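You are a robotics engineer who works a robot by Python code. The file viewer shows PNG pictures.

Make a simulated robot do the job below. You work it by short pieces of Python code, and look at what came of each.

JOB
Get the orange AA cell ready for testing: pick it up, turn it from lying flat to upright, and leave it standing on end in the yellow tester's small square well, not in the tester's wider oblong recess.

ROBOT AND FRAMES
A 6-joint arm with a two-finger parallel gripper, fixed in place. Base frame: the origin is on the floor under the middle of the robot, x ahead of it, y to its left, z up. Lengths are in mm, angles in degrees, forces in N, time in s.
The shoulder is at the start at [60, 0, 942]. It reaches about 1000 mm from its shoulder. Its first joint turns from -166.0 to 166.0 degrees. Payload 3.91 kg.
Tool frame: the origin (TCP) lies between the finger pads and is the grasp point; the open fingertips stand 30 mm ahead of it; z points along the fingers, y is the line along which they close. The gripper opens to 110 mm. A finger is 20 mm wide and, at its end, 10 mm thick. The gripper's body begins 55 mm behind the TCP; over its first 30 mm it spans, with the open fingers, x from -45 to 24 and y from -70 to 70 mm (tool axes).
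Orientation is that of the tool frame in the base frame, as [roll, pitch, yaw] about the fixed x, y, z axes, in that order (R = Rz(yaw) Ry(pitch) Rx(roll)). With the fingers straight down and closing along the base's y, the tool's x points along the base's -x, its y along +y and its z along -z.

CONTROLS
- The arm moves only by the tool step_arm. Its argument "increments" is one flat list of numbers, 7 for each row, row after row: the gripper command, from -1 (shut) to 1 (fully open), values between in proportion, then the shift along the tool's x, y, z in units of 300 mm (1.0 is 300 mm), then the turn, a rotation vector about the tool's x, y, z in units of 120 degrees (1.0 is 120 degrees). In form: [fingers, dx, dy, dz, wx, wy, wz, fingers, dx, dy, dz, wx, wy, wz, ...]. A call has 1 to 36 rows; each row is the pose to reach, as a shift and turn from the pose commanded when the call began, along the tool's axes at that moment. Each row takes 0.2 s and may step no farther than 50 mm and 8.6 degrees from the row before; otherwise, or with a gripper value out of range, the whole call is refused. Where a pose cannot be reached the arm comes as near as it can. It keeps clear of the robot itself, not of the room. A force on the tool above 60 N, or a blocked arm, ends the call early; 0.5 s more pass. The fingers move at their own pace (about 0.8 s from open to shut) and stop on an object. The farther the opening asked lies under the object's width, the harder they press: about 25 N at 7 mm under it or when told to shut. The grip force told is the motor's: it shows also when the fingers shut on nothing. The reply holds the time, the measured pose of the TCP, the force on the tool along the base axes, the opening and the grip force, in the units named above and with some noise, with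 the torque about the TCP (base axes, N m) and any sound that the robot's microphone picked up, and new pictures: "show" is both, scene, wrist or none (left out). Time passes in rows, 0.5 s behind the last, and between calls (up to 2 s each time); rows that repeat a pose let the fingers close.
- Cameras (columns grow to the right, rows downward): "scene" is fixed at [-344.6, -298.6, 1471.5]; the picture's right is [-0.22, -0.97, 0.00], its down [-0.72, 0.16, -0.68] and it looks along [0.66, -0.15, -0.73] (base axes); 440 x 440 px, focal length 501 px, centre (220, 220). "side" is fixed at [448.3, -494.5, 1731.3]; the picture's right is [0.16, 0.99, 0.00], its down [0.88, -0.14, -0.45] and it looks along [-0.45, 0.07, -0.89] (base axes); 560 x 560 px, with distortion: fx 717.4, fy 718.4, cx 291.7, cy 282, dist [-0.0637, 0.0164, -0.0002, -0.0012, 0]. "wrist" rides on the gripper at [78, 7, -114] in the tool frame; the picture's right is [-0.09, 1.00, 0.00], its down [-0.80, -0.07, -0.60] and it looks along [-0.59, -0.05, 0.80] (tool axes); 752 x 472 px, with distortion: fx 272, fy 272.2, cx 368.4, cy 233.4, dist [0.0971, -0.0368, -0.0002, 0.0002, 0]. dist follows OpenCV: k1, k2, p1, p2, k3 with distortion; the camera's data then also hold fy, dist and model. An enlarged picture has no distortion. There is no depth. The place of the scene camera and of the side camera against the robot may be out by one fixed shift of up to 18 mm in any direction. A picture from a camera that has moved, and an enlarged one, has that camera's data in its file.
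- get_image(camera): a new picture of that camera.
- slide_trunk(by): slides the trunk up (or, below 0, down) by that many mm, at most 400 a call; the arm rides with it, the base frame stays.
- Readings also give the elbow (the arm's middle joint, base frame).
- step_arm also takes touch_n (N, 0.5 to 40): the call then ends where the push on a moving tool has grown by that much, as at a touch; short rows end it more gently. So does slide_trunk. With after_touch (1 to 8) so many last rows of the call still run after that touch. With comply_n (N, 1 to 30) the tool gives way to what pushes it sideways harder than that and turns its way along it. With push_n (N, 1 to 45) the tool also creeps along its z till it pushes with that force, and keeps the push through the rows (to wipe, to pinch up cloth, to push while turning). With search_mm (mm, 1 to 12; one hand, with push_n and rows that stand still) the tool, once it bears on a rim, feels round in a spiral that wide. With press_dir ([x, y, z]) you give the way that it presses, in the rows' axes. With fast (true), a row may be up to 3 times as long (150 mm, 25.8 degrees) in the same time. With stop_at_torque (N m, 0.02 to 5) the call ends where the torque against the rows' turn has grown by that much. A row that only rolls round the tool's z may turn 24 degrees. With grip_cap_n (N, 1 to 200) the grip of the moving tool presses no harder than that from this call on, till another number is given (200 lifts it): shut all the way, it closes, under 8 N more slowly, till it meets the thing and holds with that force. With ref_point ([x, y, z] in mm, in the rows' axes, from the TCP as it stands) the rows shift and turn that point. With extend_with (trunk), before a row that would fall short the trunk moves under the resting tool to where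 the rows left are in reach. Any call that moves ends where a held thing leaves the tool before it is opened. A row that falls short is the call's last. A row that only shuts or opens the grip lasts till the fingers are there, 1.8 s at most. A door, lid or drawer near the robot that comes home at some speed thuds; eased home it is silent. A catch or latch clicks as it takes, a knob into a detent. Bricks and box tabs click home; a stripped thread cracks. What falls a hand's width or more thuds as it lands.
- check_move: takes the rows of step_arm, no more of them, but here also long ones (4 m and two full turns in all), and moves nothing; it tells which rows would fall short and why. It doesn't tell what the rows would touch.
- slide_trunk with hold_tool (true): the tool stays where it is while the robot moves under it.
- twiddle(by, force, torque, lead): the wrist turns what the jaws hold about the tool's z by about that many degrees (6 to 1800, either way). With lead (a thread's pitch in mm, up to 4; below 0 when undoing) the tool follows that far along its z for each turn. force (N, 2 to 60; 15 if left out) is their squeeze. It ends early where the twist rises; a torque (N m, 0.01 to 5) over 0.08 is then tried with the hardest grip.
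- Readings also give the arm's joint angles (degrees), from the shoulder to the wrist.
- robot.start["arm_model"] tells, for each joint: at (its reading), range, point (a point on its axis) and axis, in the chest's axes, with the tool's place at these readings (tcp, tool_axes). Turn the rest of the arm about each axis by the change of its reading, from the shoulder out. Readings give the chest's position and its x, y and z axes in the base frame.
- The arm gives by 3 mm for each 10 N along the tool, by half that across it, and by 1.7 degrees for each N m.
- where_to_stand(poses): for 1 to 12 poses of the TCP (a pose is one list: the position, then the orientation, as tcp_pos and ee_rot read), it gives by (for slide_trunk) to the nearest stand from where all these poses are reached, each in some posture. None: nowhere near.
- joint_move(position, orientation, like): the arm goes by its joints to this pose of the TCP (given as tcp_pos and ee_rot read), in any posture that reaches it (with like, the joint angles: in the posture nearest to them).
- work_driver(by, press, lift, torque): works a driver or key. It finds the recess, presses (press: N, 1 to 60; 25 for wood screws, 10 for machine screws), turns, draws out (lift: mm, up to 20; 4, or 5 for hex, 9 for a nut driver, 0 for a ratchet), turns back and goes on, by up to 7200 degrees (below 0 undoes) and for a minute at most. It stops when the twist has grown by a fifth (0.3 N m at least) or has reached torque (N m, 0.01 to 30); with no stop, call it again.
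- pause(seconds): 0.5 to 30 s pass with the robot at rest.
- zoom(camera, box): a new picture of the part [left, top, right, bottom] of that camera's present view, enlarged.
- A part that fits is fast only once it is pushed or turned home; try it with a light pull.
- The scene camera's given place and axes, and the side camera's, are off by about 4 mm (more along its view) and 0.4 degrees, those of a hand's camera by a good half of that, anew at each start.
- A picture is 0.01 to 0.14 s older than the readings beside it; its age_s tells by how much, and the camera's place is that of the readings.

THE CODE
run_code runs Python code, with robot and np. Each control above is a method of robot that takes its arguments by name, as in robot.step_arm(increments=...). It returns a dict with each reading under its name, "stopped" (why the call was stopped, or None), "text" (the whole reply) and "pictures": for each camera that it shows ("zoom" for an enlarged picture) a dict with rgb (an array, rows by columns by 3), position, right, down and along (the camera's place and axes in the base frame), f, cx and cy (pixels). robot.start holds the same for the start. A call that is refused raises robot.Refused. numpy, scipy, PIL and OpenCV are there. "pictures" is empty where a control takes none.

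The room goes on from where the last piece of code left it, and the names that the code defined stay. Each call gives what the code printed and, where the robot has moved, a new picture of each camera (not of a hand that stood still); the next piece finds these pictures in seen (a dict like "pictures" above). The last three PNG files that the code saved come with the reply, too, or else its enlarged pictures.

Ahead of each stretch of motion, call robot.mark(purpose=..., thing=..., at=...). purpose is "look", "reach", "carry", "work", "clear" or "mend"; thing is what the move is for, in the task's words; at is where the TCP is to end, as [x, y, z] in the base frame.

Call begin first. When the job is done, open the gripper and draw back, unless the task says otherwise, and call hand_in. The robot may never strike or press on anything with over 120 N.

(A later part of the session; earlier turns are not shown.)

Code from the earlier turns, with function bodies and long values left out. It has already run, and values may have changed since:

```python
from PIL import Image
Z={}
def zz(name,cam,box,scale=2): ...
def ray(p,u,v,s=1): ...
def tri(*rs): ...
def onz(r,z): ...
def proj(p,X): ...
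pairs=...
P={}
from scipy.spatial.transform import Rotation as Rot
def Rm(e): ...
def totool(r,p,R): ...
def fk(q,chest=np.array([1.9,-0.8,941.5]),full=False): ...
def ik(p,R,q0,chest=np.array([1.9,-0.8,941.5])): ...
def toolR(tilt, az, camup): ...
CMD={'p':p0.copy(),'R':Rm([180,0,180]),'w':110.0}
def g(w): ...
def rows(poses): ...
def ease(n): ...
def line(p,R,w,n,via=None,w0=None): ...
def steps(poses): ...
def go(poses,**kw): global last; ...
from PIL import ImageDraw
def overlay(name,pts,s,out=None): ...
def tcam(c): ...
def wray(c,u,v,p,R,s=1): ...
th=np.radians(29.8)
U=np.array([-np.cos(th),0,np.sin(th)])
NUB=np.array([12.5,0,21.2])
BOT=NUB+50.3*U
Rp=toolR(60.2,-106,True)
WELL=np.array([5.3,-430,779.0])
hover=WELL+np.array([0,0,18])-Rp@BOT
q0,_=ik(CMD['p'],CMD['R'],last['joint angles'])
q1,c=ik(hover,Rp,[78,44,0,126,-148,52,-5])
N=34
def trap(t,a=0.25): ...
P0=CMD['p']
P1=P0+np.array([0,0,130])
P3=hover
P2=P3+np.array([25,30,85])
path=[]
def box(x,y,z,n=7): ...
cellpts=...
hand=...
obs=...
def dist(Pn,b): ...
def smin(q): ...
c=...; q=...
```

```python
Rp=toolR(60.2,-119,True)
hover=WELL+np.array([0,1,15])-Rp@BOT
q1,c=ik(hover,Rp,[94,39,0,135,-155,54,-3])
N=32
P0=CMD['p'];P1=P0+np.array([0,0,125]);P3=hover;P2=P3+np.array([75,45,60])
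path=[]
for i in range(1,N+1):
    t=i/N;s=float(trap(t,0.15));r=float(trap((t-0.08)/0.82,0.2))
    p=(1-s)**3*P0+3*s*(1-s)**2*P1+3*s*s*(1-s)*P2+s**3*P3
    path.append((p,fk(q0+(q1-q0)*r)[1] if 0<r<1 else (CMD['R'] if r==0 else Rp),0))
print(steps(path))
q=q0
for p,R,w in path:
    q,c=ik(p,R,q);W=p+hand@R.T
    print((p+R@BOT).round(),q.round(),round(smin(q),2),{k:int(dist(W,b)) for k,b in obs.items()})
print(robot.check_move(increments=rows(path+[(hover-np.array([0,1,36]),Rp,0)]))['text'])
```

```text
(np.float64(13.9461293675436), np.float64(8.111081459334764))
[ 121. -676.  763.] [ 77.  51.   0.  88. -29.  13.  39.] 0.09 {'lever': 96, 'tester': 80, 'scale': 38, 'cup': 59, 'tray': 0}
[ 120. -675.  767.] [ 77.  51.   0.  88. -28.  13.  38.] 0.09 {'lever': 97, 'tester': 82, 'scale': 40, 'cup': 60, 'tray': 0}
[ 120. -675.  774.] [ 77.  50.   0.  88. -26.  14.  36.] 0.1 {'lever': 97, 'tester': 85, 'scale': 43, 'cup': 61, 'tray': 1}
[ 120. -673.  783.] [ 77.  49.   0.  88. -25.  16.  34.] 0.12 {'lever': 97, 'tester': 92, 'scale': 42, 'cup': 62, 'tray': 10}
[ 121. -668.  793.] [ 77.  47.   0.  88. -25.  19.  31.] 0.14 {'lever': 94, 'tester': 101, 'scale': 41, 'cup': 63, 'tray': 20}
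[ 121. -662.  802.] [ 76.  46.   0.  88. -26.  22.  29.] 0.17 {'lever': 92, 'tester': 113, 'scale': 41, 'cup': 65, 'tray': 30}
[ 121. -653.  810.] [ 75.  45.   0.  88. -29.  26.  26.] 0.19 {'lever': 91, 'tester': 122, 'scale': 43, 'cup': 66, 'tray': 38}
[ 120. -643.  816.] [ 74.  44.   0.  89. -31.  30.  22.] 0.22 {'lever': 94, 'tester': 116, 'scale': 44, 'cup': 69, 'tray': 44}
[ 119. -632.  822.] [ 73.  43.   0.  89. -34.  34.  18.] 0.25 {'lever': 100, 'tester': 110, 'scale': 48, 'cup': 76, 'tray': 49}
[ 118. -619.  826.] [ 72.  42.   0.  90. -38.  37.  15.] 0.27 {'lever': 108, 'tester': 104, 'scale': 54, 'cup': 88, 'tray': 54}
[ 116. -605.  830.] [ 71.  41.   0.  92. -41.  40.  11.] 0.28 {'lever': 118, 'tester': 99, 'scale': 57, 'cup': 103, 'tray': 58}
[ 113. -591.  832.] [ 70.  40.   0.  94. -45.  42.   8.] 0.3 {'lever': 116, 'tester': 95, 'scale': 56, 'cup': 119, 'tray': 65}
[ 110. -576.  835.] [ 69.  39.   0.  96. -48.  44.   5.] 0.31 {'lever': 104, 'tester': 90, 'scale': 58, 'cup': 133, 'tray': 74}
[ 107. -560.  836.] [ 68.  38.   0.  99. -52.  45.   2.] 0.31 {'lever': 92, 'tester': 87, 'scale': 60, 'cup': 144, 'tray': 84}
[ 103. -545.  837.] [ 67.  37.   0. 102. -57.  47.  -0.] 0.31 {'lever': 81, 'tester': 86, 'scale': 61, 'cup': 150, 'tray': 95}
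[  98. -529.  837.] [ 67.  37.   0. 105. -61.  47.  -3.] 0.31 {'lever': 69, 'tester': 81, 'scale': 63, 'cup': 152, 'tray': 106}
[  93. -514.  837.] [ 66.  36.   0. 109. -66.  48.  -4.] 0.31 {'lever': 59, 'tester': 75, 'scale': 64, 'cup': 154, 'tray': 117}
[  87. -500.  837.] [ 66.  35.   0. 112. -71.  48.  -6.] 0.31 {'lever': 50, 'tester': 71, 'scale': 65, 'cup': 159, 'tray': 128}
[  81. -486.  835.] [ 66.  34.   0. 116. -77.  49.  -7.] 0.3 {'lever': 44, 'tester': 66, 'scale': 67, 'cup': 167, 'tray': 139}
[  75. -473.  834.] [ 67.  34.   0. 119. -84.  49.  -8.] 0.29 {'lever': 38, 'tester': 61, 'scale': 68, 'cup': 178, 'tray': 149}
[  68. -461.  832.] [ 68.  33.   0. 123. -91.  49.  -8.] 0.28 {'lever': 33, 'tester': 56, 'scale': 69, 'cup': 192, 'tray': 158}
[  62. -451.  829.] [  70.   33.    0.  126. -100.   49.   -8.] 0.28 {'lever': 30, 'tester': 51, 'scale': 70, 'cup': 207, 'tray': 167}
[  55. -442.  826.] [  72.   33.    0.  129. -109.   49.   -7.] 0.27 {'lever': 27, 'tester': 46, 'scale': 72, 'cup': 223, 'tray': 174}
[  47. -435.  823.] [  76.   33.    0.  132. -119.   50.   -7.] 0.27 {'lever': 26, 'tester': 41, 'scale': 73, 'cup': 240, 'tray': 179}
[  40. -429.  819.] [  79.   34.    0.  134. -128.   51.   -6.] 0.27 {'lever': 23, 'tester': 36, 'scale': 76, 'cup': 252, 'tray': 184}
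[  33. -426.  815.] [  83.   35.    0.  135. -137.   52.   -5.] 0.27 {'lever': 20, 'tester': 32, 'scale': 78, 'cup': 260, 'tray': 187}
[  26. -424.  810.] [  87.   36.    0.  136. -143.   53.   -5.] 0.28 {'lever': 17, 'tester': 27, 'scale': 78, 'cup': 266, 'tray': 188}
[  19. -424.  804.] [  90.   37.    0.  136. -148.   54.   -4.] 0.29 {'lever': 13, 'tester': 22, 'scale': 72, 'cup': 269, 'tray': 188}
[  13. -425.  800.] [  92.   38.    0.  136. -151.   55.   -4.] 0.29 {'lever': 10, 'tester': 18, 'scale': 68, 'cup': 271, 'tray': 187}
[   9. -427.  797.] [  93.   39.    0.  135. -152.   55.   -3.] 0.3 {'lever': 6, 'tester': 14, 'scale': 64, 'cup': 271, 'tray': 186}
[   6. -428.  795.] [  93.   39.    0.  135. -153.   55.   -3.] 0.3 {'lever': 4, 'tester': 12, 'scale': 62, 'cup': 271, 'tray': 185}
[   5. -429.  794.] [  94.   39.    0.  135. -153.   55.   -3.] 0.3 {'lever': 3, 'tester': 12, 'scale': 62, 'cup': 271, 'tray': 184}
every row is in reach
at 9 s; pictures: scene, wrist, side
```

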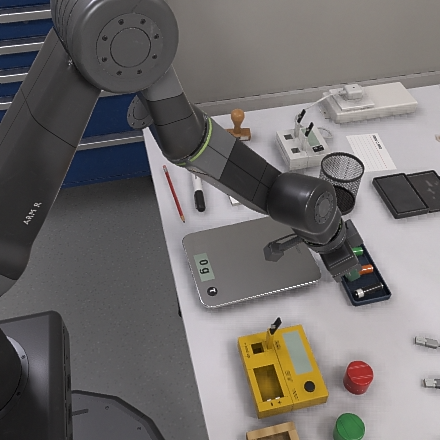

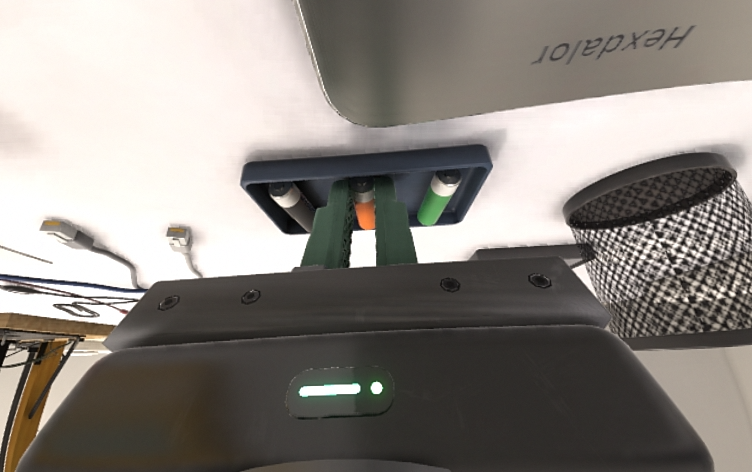

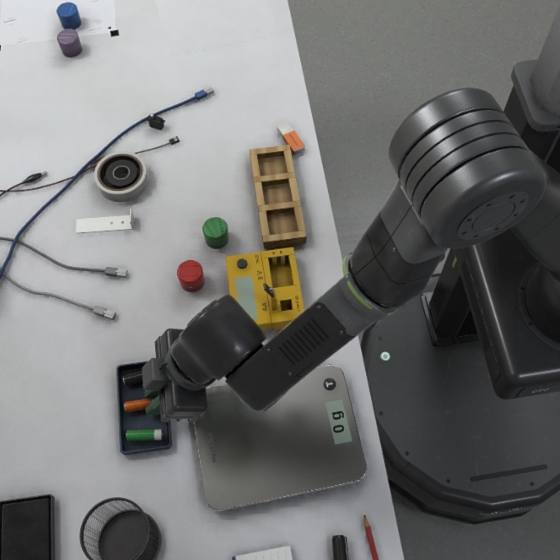

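```python
hover=WELL+np.array([7,6,22])-Rp@BOT
P3=hover;P2=P3+np.array([68,36,55])
path=[]
for i in range(1,N+1):
    t=i/N;s=float(trap(t,0.15));r=float(trap((t-0.08)/0.84,0.2))
    p=(1-s)**3*P0+3*s*(1-s)**2*P1+3*s*s*(1-s)*P2+s**3*P3
    path.append((p,fk(q0+(q1-q0)*r)[1] if 0<r<1 else (CMD['R'] if r==0 else Rp),0))
print(steps(path),min(dist(p+hand@R.T,obs['lever']) for p,R,w in path))
robot.mark(purpose='carry',thing='orange AA cell',at=[float(v) for v in WELL+np.array([0,0,-17])-Rp@BOT])
go(path)
zz('w4','wrist',[250,130,490,280],2)
zz('sc4','scene',[225,295,300,370])
zz('sd4','side',[235,245,328,338])
```

```text
(np.float64(13.933544631335206), np.float64(7.922722892199505)) 11.258182382185746
t: 16.0
tcp_pos: [22.2, -400.3, 851.8]
ee_rot: [-179.4, -60.0, -119.6]
wrist_force: [0.2, 0.4, 0.5]
ft_torque: [0.0, -0.01, -0.02]
grip_width: 12.7
grasp_force: 25.0
joint angles: [92.0, 37.2, 0.0, 136.4, -151.1, 54.4, -3.2]
elbow: [52.5, -220.8, 1314.1]
joints allow a turn about the tool's z of: [170.0, -160.0]
trunk travel left (down, up): [-357.0, 183.0]
chest position: [-1.2, -1.2, 940.5]
chest axes: [[1.0, 0.0, 0.0006], [0.0, 1.0, 0.0013], [-0.0006, -0.0013, 1.0]]
cmd [  24.23 -402.48  850.99] [-180.   -60.2 -119. ]
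w4 864.8 371.1 324.0 (472, 752, 3)
sc4 2939.8 -29.3 -440.0 (440, 440, 3)
sd4 4314.9 341.1 222.7 (560, 560, 3)
at 16 s; pictures: scene, wrist, side, w4.png, sc4.png, sd4.png
```

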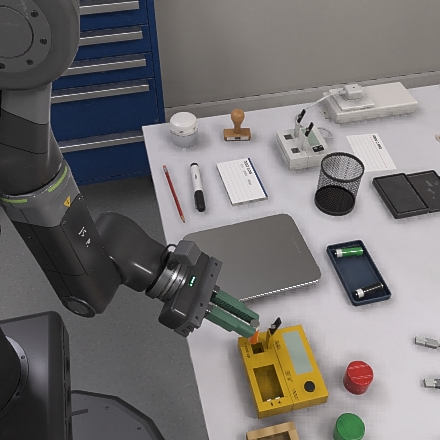

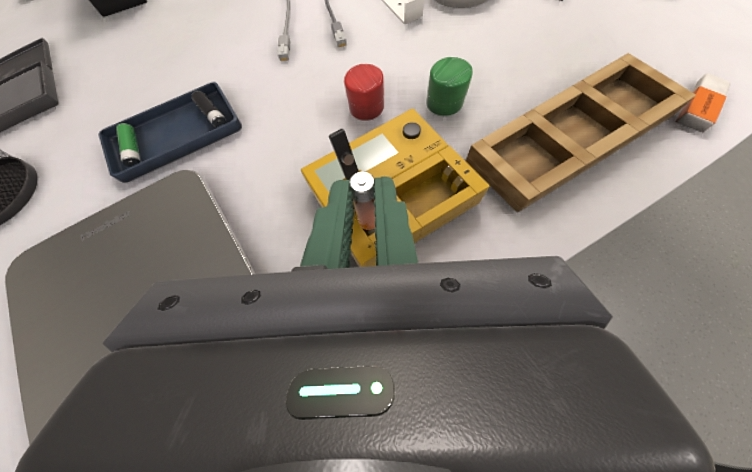

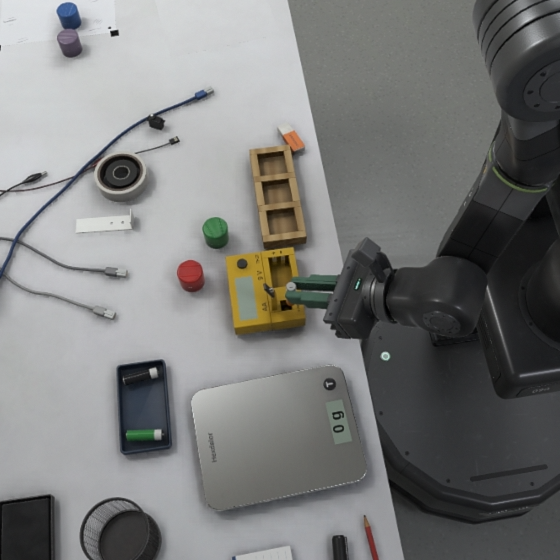

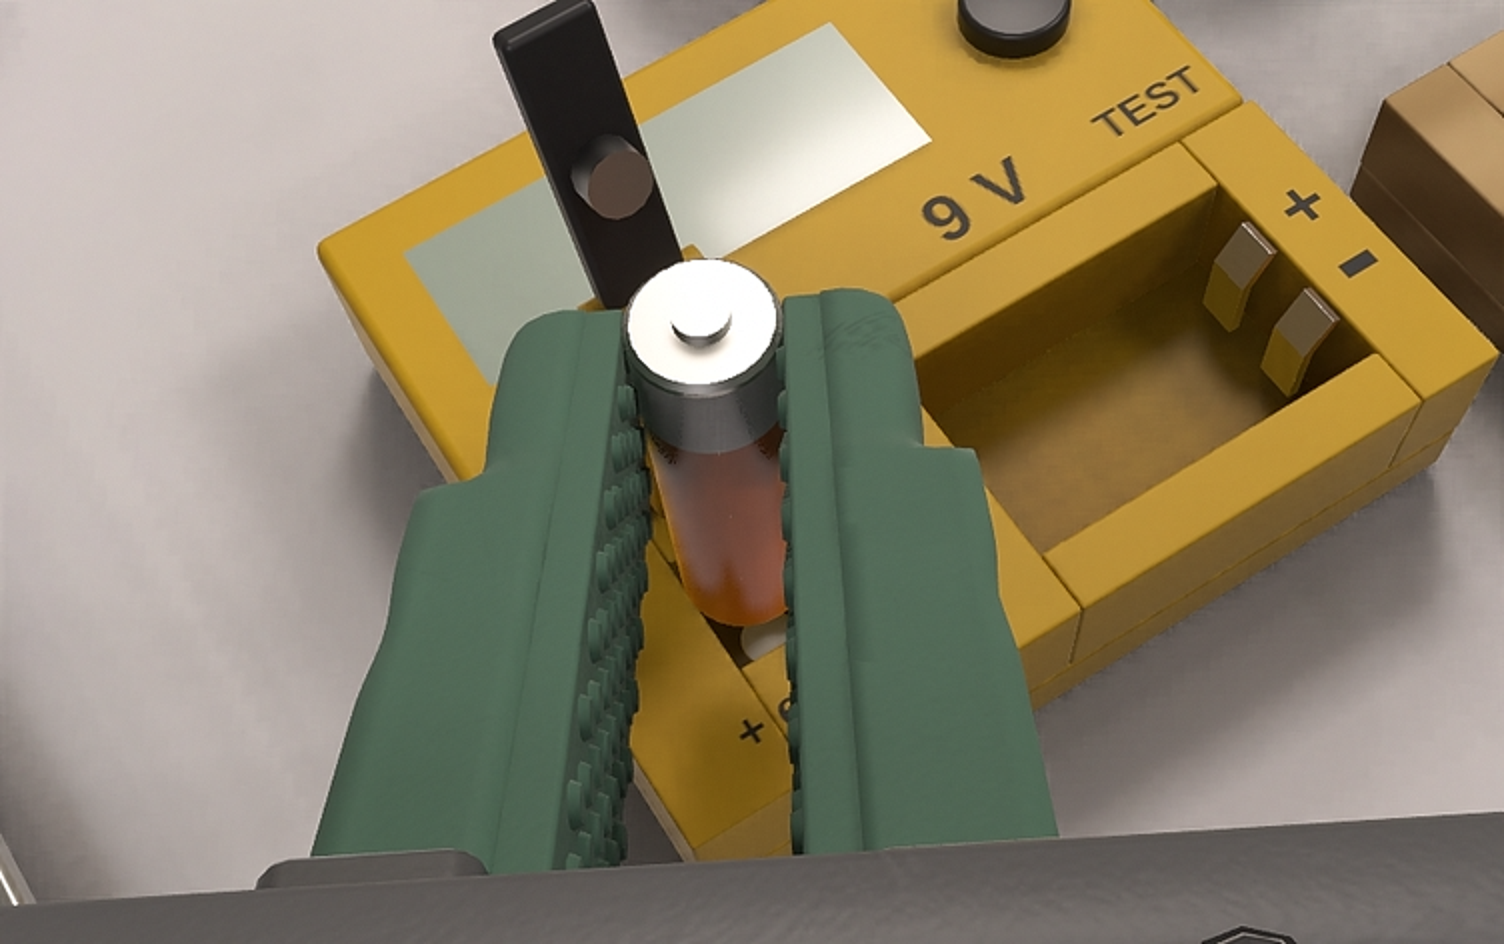

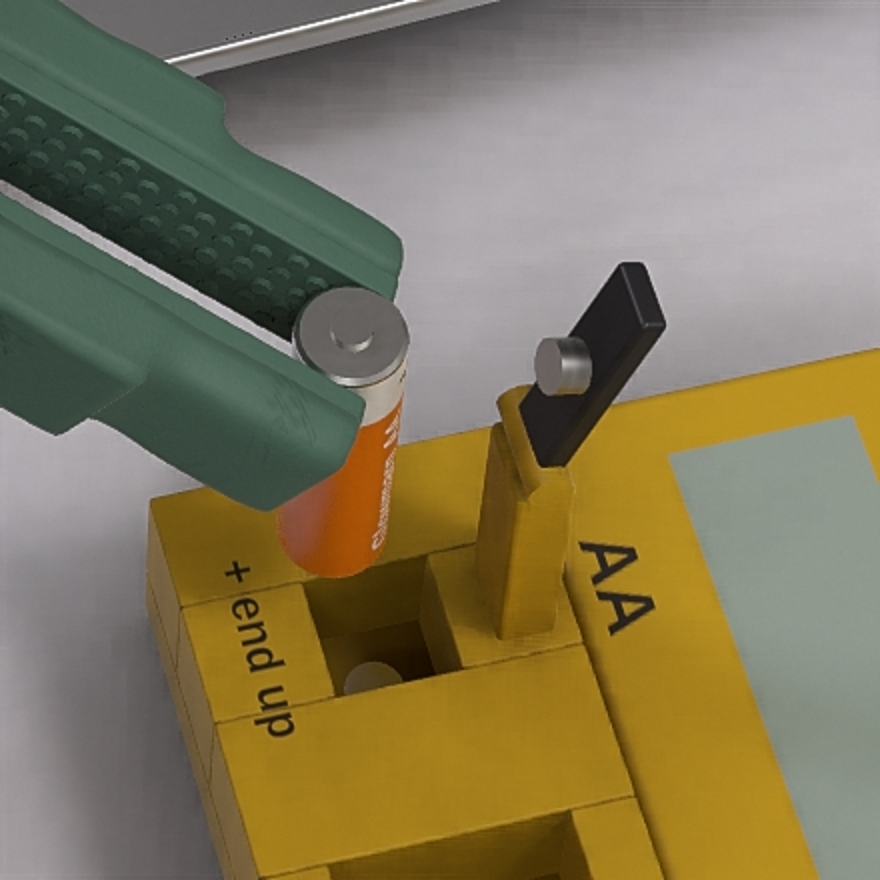

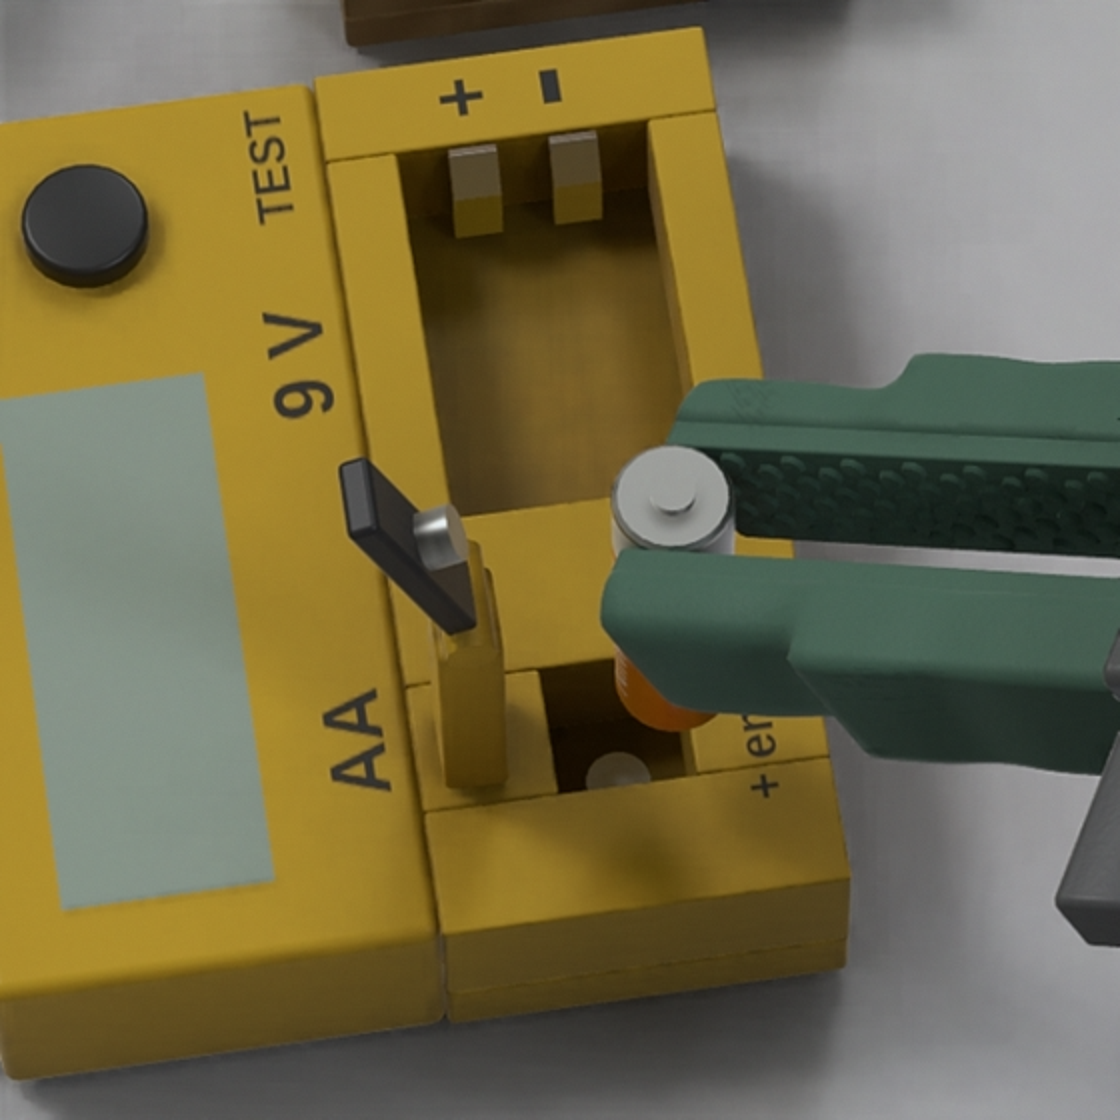

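```python
p4=np.array(last['tcp_pos']);R4=Rm(last['ee_rot'])
Wc=np.mean([P[k] for k in list(P)[:4]],axis=0)
# remove the small mismatch between the two cameras at the well
def off(name,pts):
    o=[]
    for q,k in zip(pts,list(P)[:4]):
        a,d=ray(Z[name],*q,2);X=P[k];o.append(X-(a+d*((X-a)@d)))
    return np.mean(o,axis=0)
OFF={'sc':off('sceneW',[pairs[k][0] for k in list(P)[:4]]),'sd':off('sideW',[pairs[k][1] for k in list(P)[:4]])}
def cam(n): c=dict(Z[n]);c['position']=c['position']+OFF[n[:2]];return c
nub,e=tri(ray(cam('sc4'),352,331,2),ray(cam('sd4'),672,490,2));print('well',Wc,'nub',nub,e)
bot,e=tri(ray(cam('sc4'),333,528,2),ray(cam('sd4'),673,679,2));print('bot',bot,e,bot-Wc,nub-bot)
def show(n,nub,bot,crop,out):
    s=4;im=Image.fromarray(Z[n]['rgb']);im=im.resize((im.width*s,im.height*s),Image.BICUBIC);d=ImageDraw.Draw(im)
    ax=(nub-bot)/np.linalg.norm(nub-bot)
    pts=[c+r*np.array([np.cos(a),np.sin(a),0]) for c,r in [(bot+0.7*ax,7.1),(nub-2*ax,7.1),(nub,2.6)] for a in np.linspace(0,6.28,30)]+[P[k] for k in list(P)[:4]]
    for X in pts:
        u,v=(proj(cam(n),X)+.5)*s-.5;d.ellipse([u-1.5,v-1.5,u+1.5,v+1.5],fill='cyan')
    im.crop([2*c for c in crop]).save(out)
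show('sc4',nub,bot,(200,260,560,720),'a.png');show('sd4',nub,bot,(500,420,820,820),'b.png')
for k,q in {'well far-left(x+,y+)':(741,669),'disp2':(404,253),'disp3':(932,140),'recess x+ y+':(1043,557),'seam3':(1082,609),'tester corner x+ y+':(695,847)}.items():
    print(k,onz(wray(Z['w4'],*q,p4,R4,2),(p4+R4@BOT)[2]-(bot-Wc)[2])-(P[k]-Wc)-(p4+R4@BOT))
print(p4+R4@BOT,R4@U)
```

```text
well [   6.55 -435.2   781.5 ] nub [  10.39 -428.83  849.73] [0.2 0.2]
bot [  11.13 -429.    800.99] [0.08 0.08] [ 4.57  6.2  19.5 ] [-0.74  0.17 48.73]
well far-left(x+,y+) [ -5.1   -7.09 -19.23]
disp2 [ -5.35  -7.64 -20.84]
disp3 [ -5.48  -7.53 -21.02]
recess x+ y+ [ -4.86  -6.6  -19.73]
seam3 [ -4.84  -7.07 -19.54]
tester corner x+ y+ [ -5.19  -7.19 -18.93]
[  10.55 -421.78  801.73] [ 0.01  0.   -1.  ]
at 16 s; pictures: a.png, b.png
```

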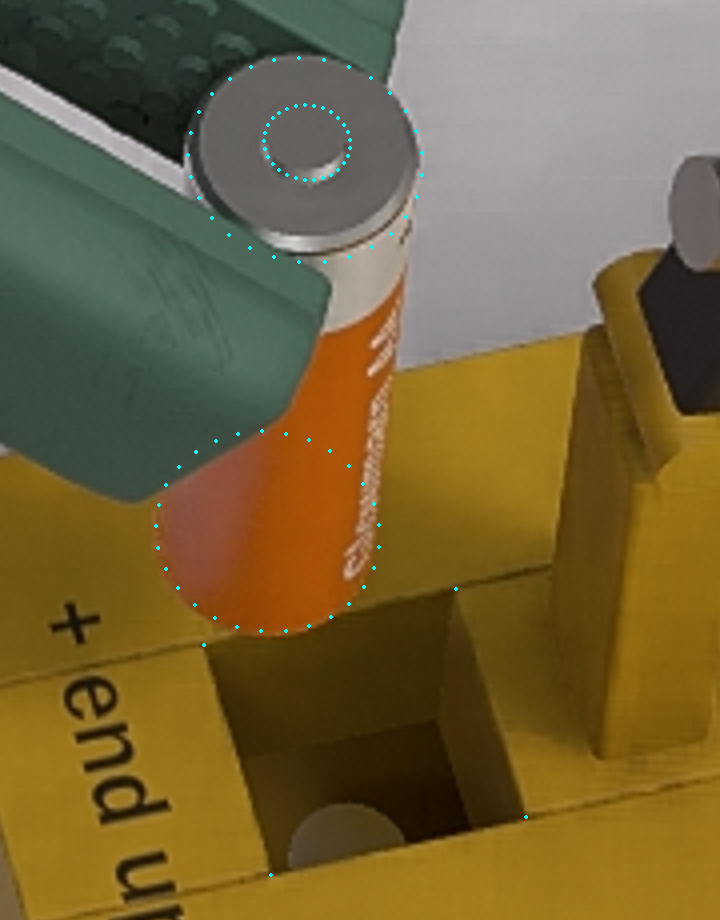

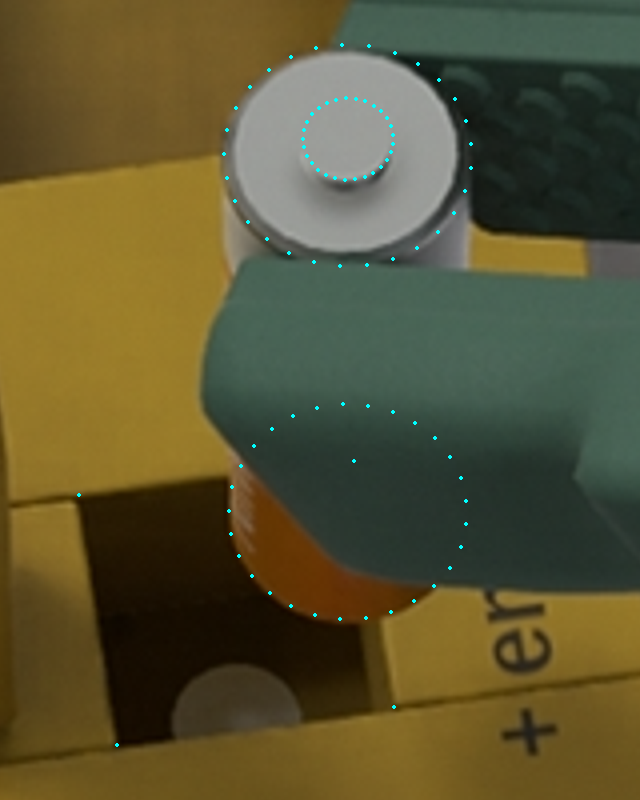

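```python
Rq=Rot.from_rotvec([0.1,0.6,0],degrees=True).as_matrix()@CMD['R']
b0=CMD['p']+CMD['R']@BOT
tgt=b0+np.array([-4.6,-6.3,-15.5])-Rq@BOT
go(line(tgt,Rq,0,5,via=[tgt[0],tgt[1],CMD['p'][2]-6]))
zz('sc5','scene',[225,295,300,370])
zz('sd5','side',[235,245,328,338])
zz('w5','wrist',[250,130,490,280],2)
```

```text
t: 17.2
tcp_pos: [18.9, -406.1, 836.2]
ee_rot: [178.9, -60.5, -118.2]
wrist_force: [0.0, 1.0, -0.3]
ft_torque: [-0.02, -0.01, 0.01]
grip_width: 12.7
grasp_force: 25.1
joint angles: [92.5, 41.2, 0.0, 135.3, -152.1, 57.5, -2.5]
elbow: [47.2, -248.3, 1297.0]
joints allow a turn about the tool's z of: [170.0, -170.0]
trunk travel left (down, up): [-357.0, 183.0]
chest position: [-1.2, -1.4, 940.5]
chest axes: [[1.0, 0.0, 0.0005], [0.0, 1.0, 0.0015], [-0.0005, -0.0015, 1.0]]
cmd [  20.15 -408.86  835.4 ] [ 178.84  -60.4  -117.99]
sc5 2939.8 -29.3 -440.0 (440, 440, 3)
sd5 4314.9 341.1 222.7 (560, 560, 3)
w5 864.8 371.1 324.0 (472, 752, 3)
at 17 s; pictures: scene, wrist, side, sc5.png, sd5.png, w5.png
```

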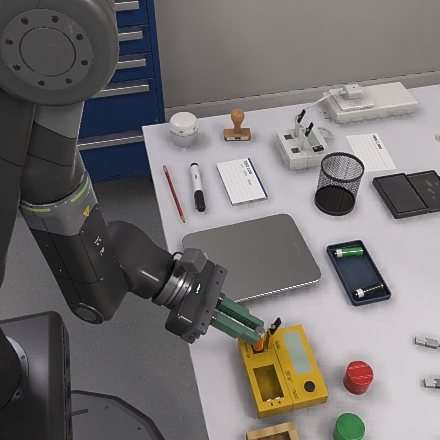

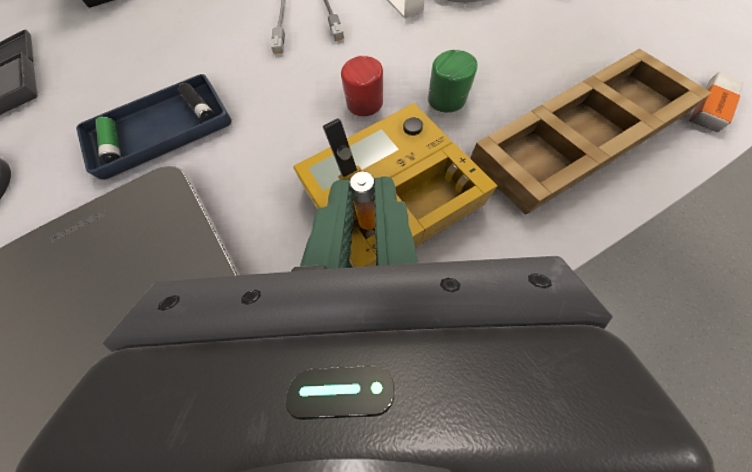

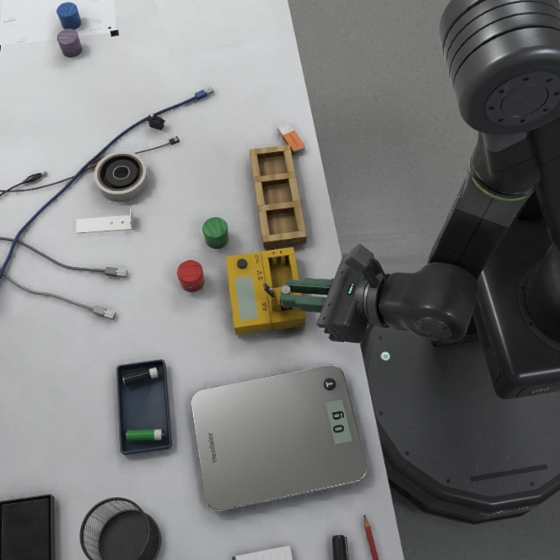

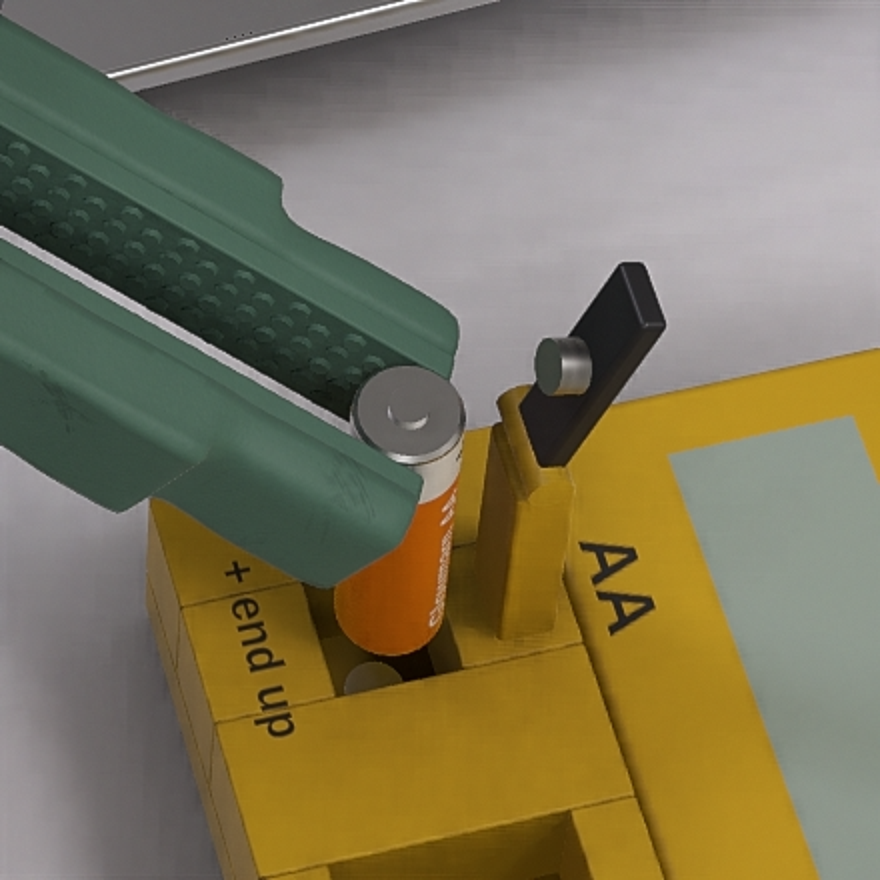

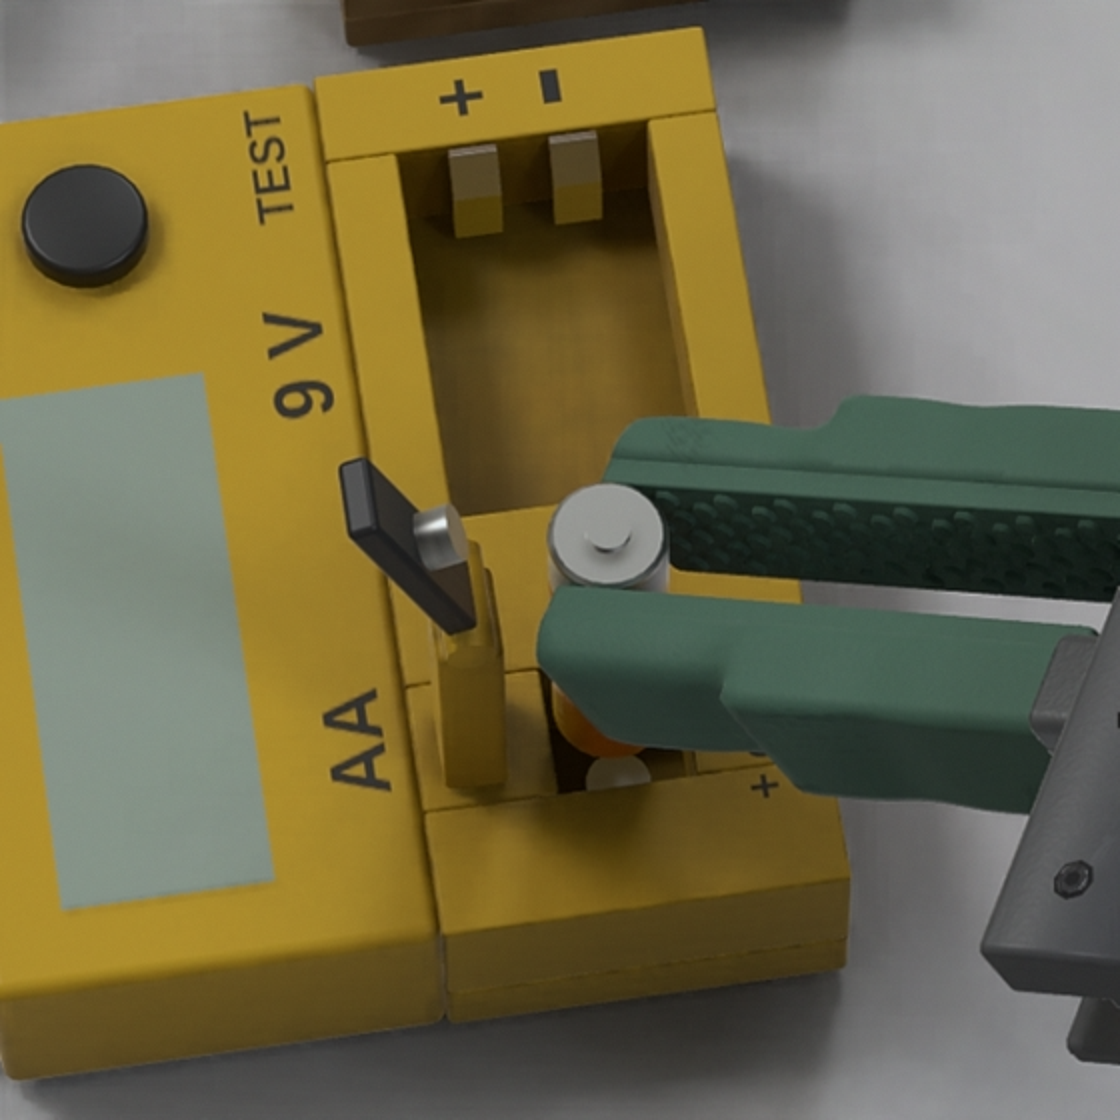

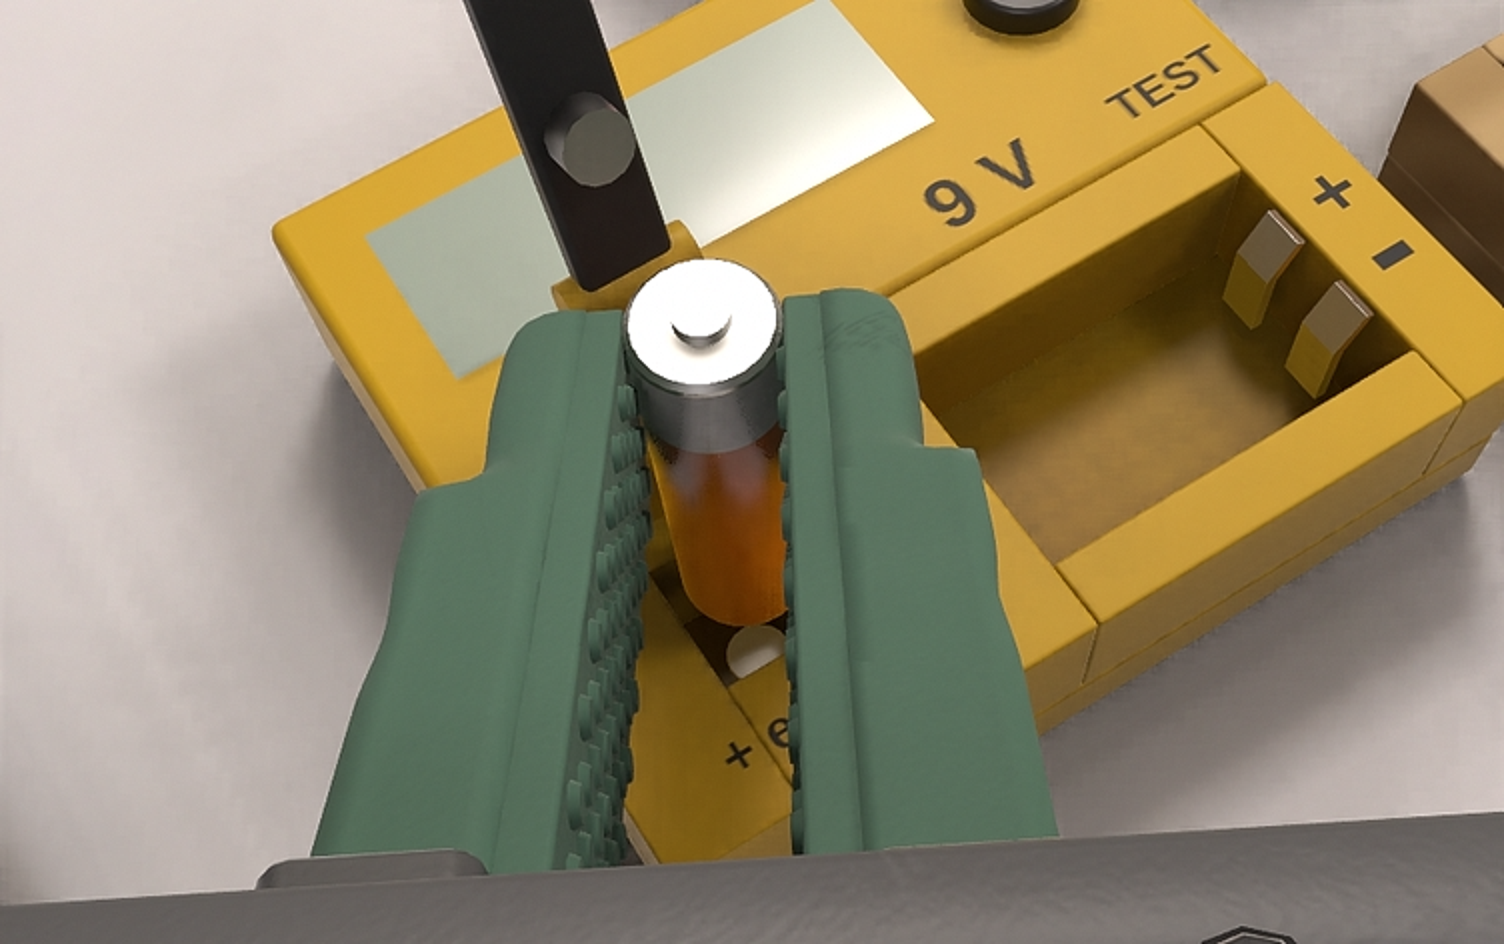

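```python
nub,e=tri(ray(cam('sc5'),408,409,2),ray(cam('sd5'),608,528,2));print('nub',nub-Wc,e)
bot,e=tri(ray(cam('sc5'),389,607,2),ray(cam('sd5'),611,706,2));print('bot',bot-Wc,e)
p5=np.array(last['tcp_pos']);R5=Rm(last['ee_rot']);b5=p5+R5@BOT
for q in [(727,688),(649,573)]: print(onz(wray(Z['w5'],*q,p5,R5,2),b5[2]-3.5)-b5)
for q in [(685,590),(742,626),(780,615),(705,615)]:
    v=onz(wray(Z['w5'],*q,p5,R5,2),b5[2]+1)-b5;print(v,np.hypot(*v[:2]))
```

```text
nub [ 0.21 -0.56 53.4 ] [0.23 0.23]
bot [-0.04 -0.71  4.55] [0.05 0.05]
[ 8.09  8.8  -3.5 ]
[ 8.14 -8.17 -3.5 ]
[ 6.56 -1.95  1.  ] 6.838644077880727
[3.59 5.24 1.  ] 6.3487062853870615
[-0.57  6.4   1.  ] 6.430389218109357
[6.28 1.87 1.  ] 6.555128955133073
at 17 s; pictures: none, as the robot has not moved
```

```python
base=CMD['p'].copy()
robot.mark(purpose='carry',thing='orange AA cell',at=[float(v) for v in p5+np.array([0,0.6,-22])])
dz=[1.2,3.5,6.5,9.5,12.5,15,17,18.5,19.5,20.3,21.1,21.9,22.7,23.5,24.3,25.1]
path=[(base+np.array([-0.1,0.6 if d>2 else 0.4,-d]),CMD['R'],0) for d in dz]
go(path,touch_n=2.5)
zz('sc6','scene',[225,295,300,370])
zz('sd6','side',[235,245,328,338])
zz('w6','wrist',[250,130,490,280],2)
```

```text
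t: 20.5
tcp_pos: [19.1, -404.9, 814.7]
ee_rot: [178.9, -60.5, -118.2]
wrist_force: [-0.1, 0.2, -0.7]
ft_torque: [0.01, 0.0, -0.01]
grip_width: 12.7
grasp_force: 25.0
joint angles: [92.6, 46.1, 0.0, 135.2, -153.5, 61.7, 0.0]
elbow: [47.8, -274.7, 1277.0]
joints allow a turn about the tool's z of: [170.0, -170.0]
trunk travel left (down, up): [-357.0, 183.0]
chest position: [-1.2, -1.3, 940.5]
chest axes: [[1.0, 0.0, 0.0005], [0.0, 1.0, 0.0014], [-0.0005, -0.0014, 1.0]]
stopped in row 14: the force on the tool changed by as much as was asked; the commanded pose now lies on the row's line, as far along as the tool got
cmd [  20.15 -408.86  835.4 ] [ 178.84  -60.4  -117.99]
sc6 2939.8 -29.3 -440.0 (440, 440, 3)
sd6 4314.9 341.1 222.7 (560, 560, 3)
w6 864.8 371.1 324.0 (472, 752, 3)
at 20 s; pictures: scene, wrist, side, sc6.png, sd6.png, w6.png
```

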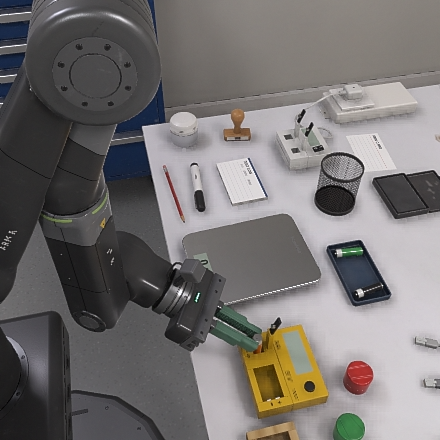

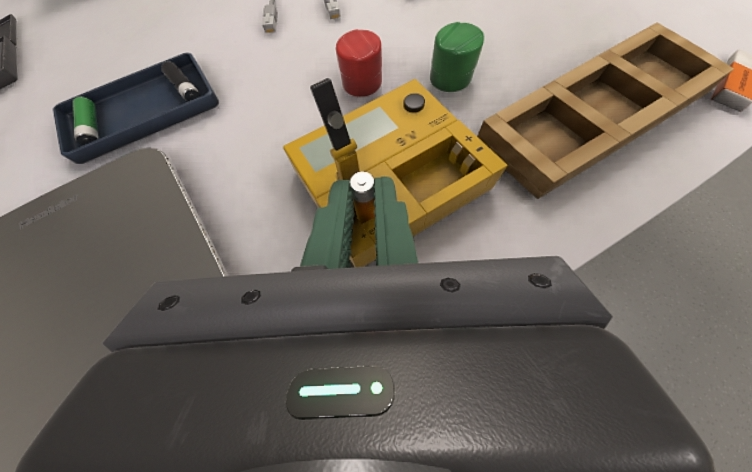

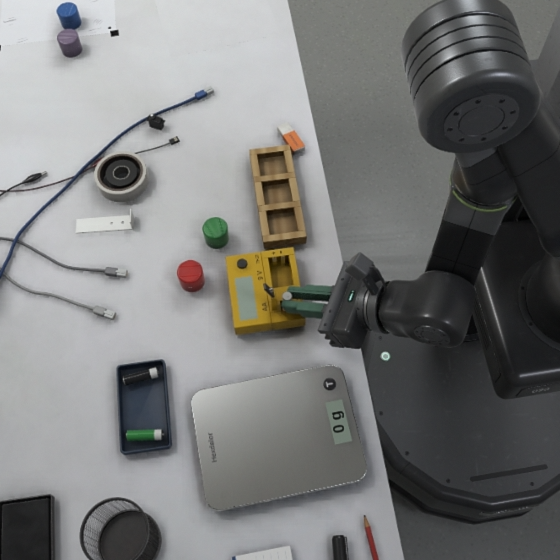

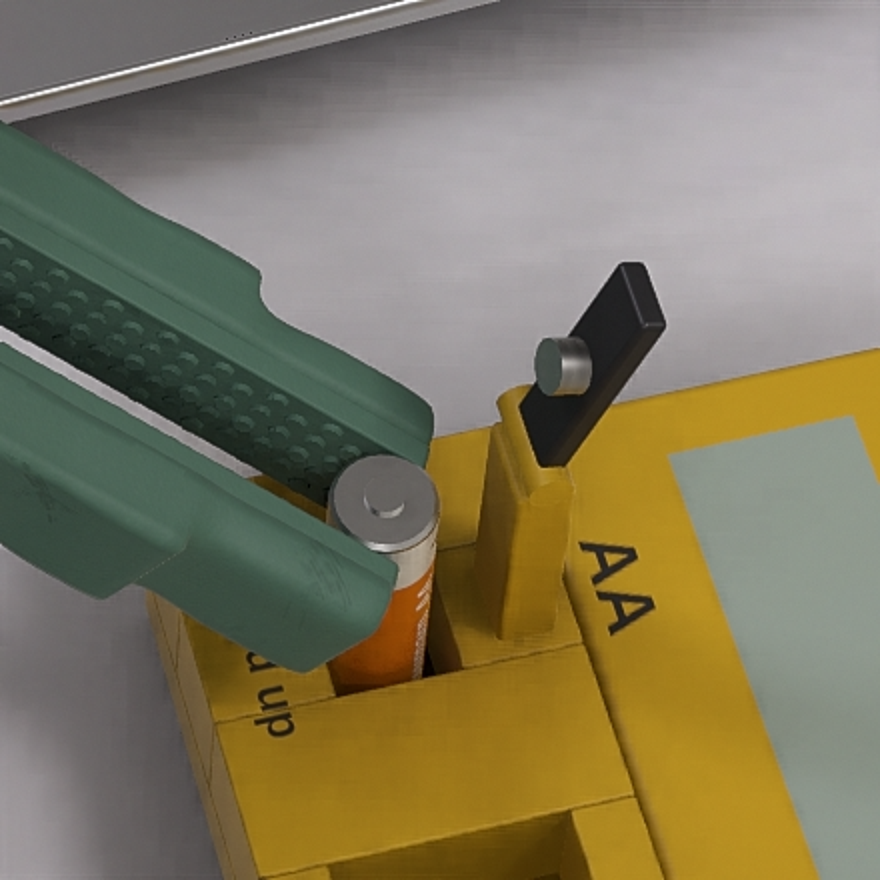

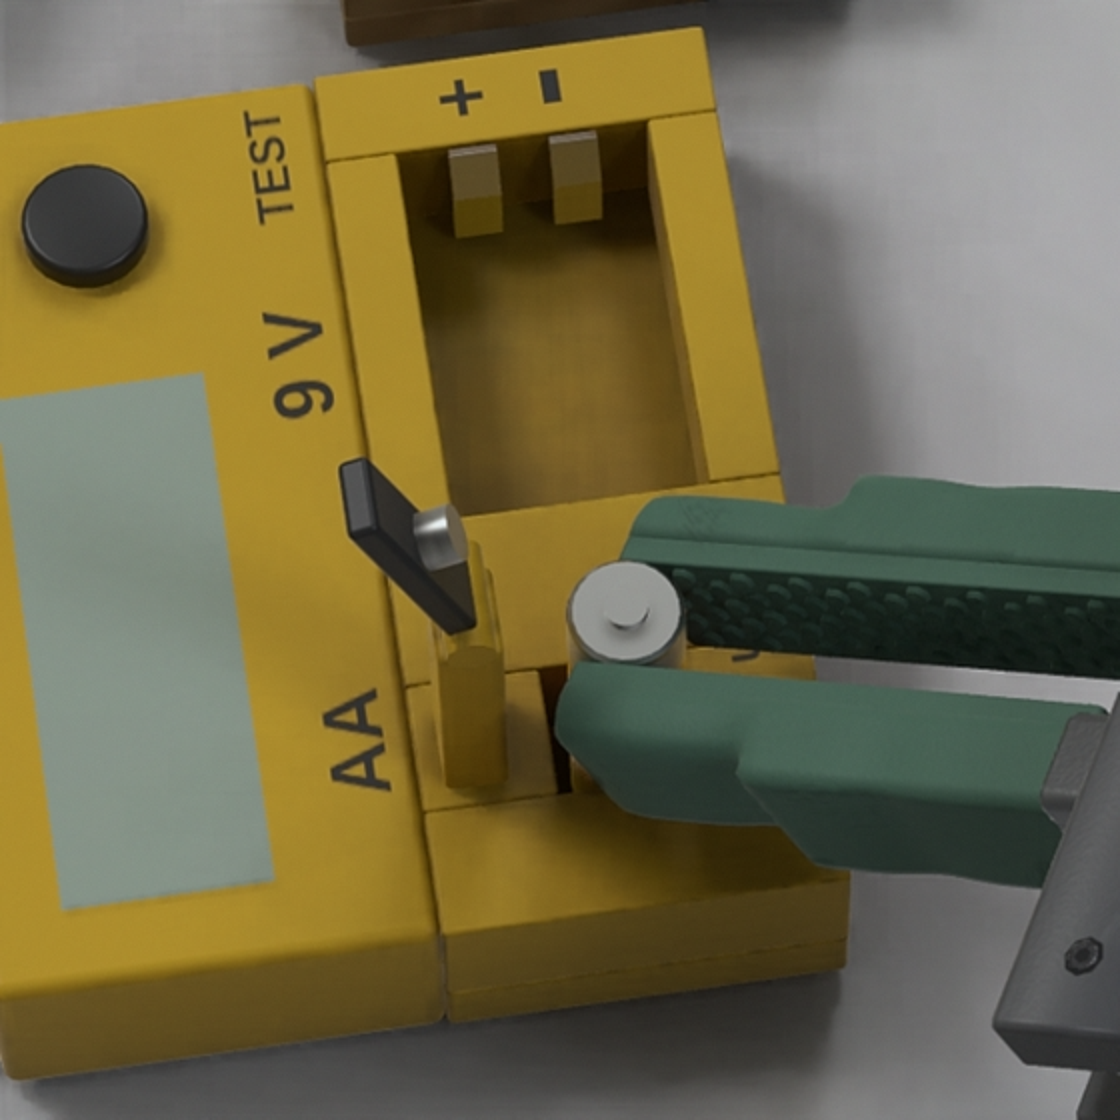

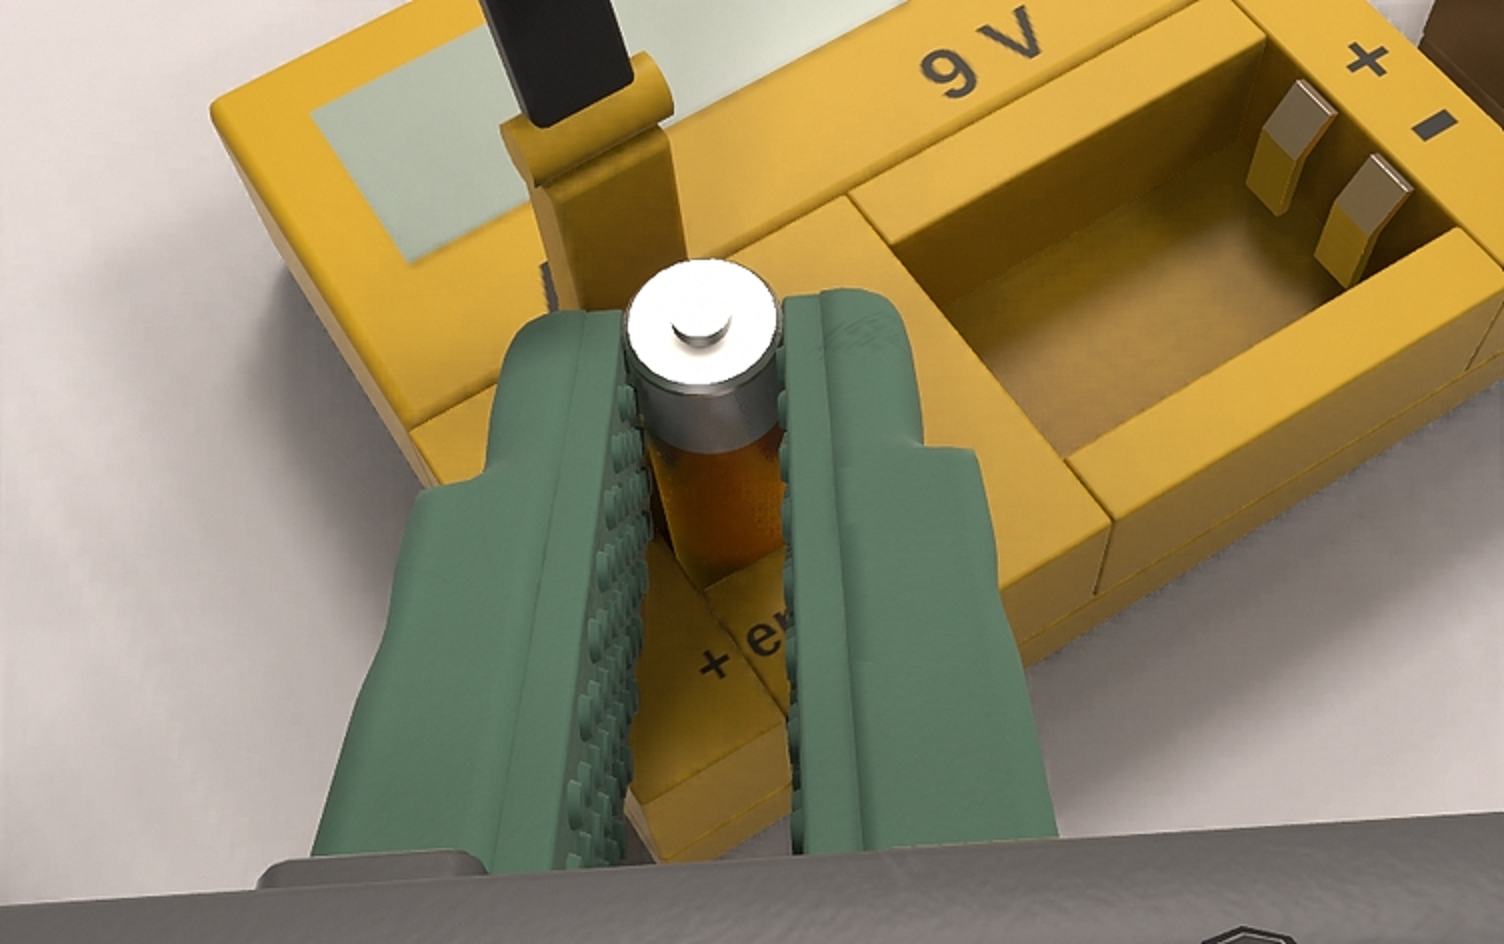

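```python
CMD['p']=base+np.array([-0.1,0.6,-21.6])
end=CMD['p']-60*CMD['R'][:,2]+np.array([0,0,65])
path=[(CMD['p'],CMD['R'],30)]+line(end,CMD['R'],30,9,via=CMD['p']-50*CMD['R'][:,2]+np.array([0,0,8]),w0=30)
path=[(p,R,w) for (p,R,_),w in zip(path,[30,30,30,30,34,50,70,90,110,110])]
chk=robot.check_move(increments=rows(path))['text'];print(chk,steps(path))
if 'every row is in reach' in chk:
    robot.mark(purpose='clear',thing='orange AA cell',at=[float(v) for v in end])
    go(path)
    zz('sc7','scene',[225,295,300,370])
    zz('sd7','side',[235,245,328,338])
    zz('w7','wrist',[250,150,490,300],1)
```

```text
every row is in reach (np.float64(18.764569969139295), np.float64(8.931467694545728e-15))
t: 23.3
tcp_pos: [45.1, -360.0, 909.3]
ee_rot: [179.0, -60.1, -118.1]
wrist_force: [-0.1, -0.3, -0.1]
ft_torque: [0.02, 0.0, -0.01]
grip_width: 109.9
grasp_force: 0.1
joint angles: [83.3, 22.2, 0.0, 141.7, -136.5, 47.8, -13.3]
elbow: [76.4, -115.0, 1360.2]
joints allow a turn about the tool's z of: [180.0, -160.0]
trunk travel left (down, up): [-357.0, 183.0]
chest position: [0.0, -0.6, 942.6]
chest axes: [[1.0, 0.0, 0.0004], [0.0, 1.0, 0.0009], [-0.0004, -0.0009, 1.0]]
cmd [  45.61 -362.78  908.43] [ 178.84  -60.4  -117.99]
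sc7 2939.8 -29.3 -440.0 (440, 440, 3)
sd7 4314.9 341.1 222.7 (560, 560, 3)
w7 862.3 371.1 261.8 (472, 752, 3)
at 23 s; pictures: scene, wrist, side, sc7.png, sd7.png, w7.png
```

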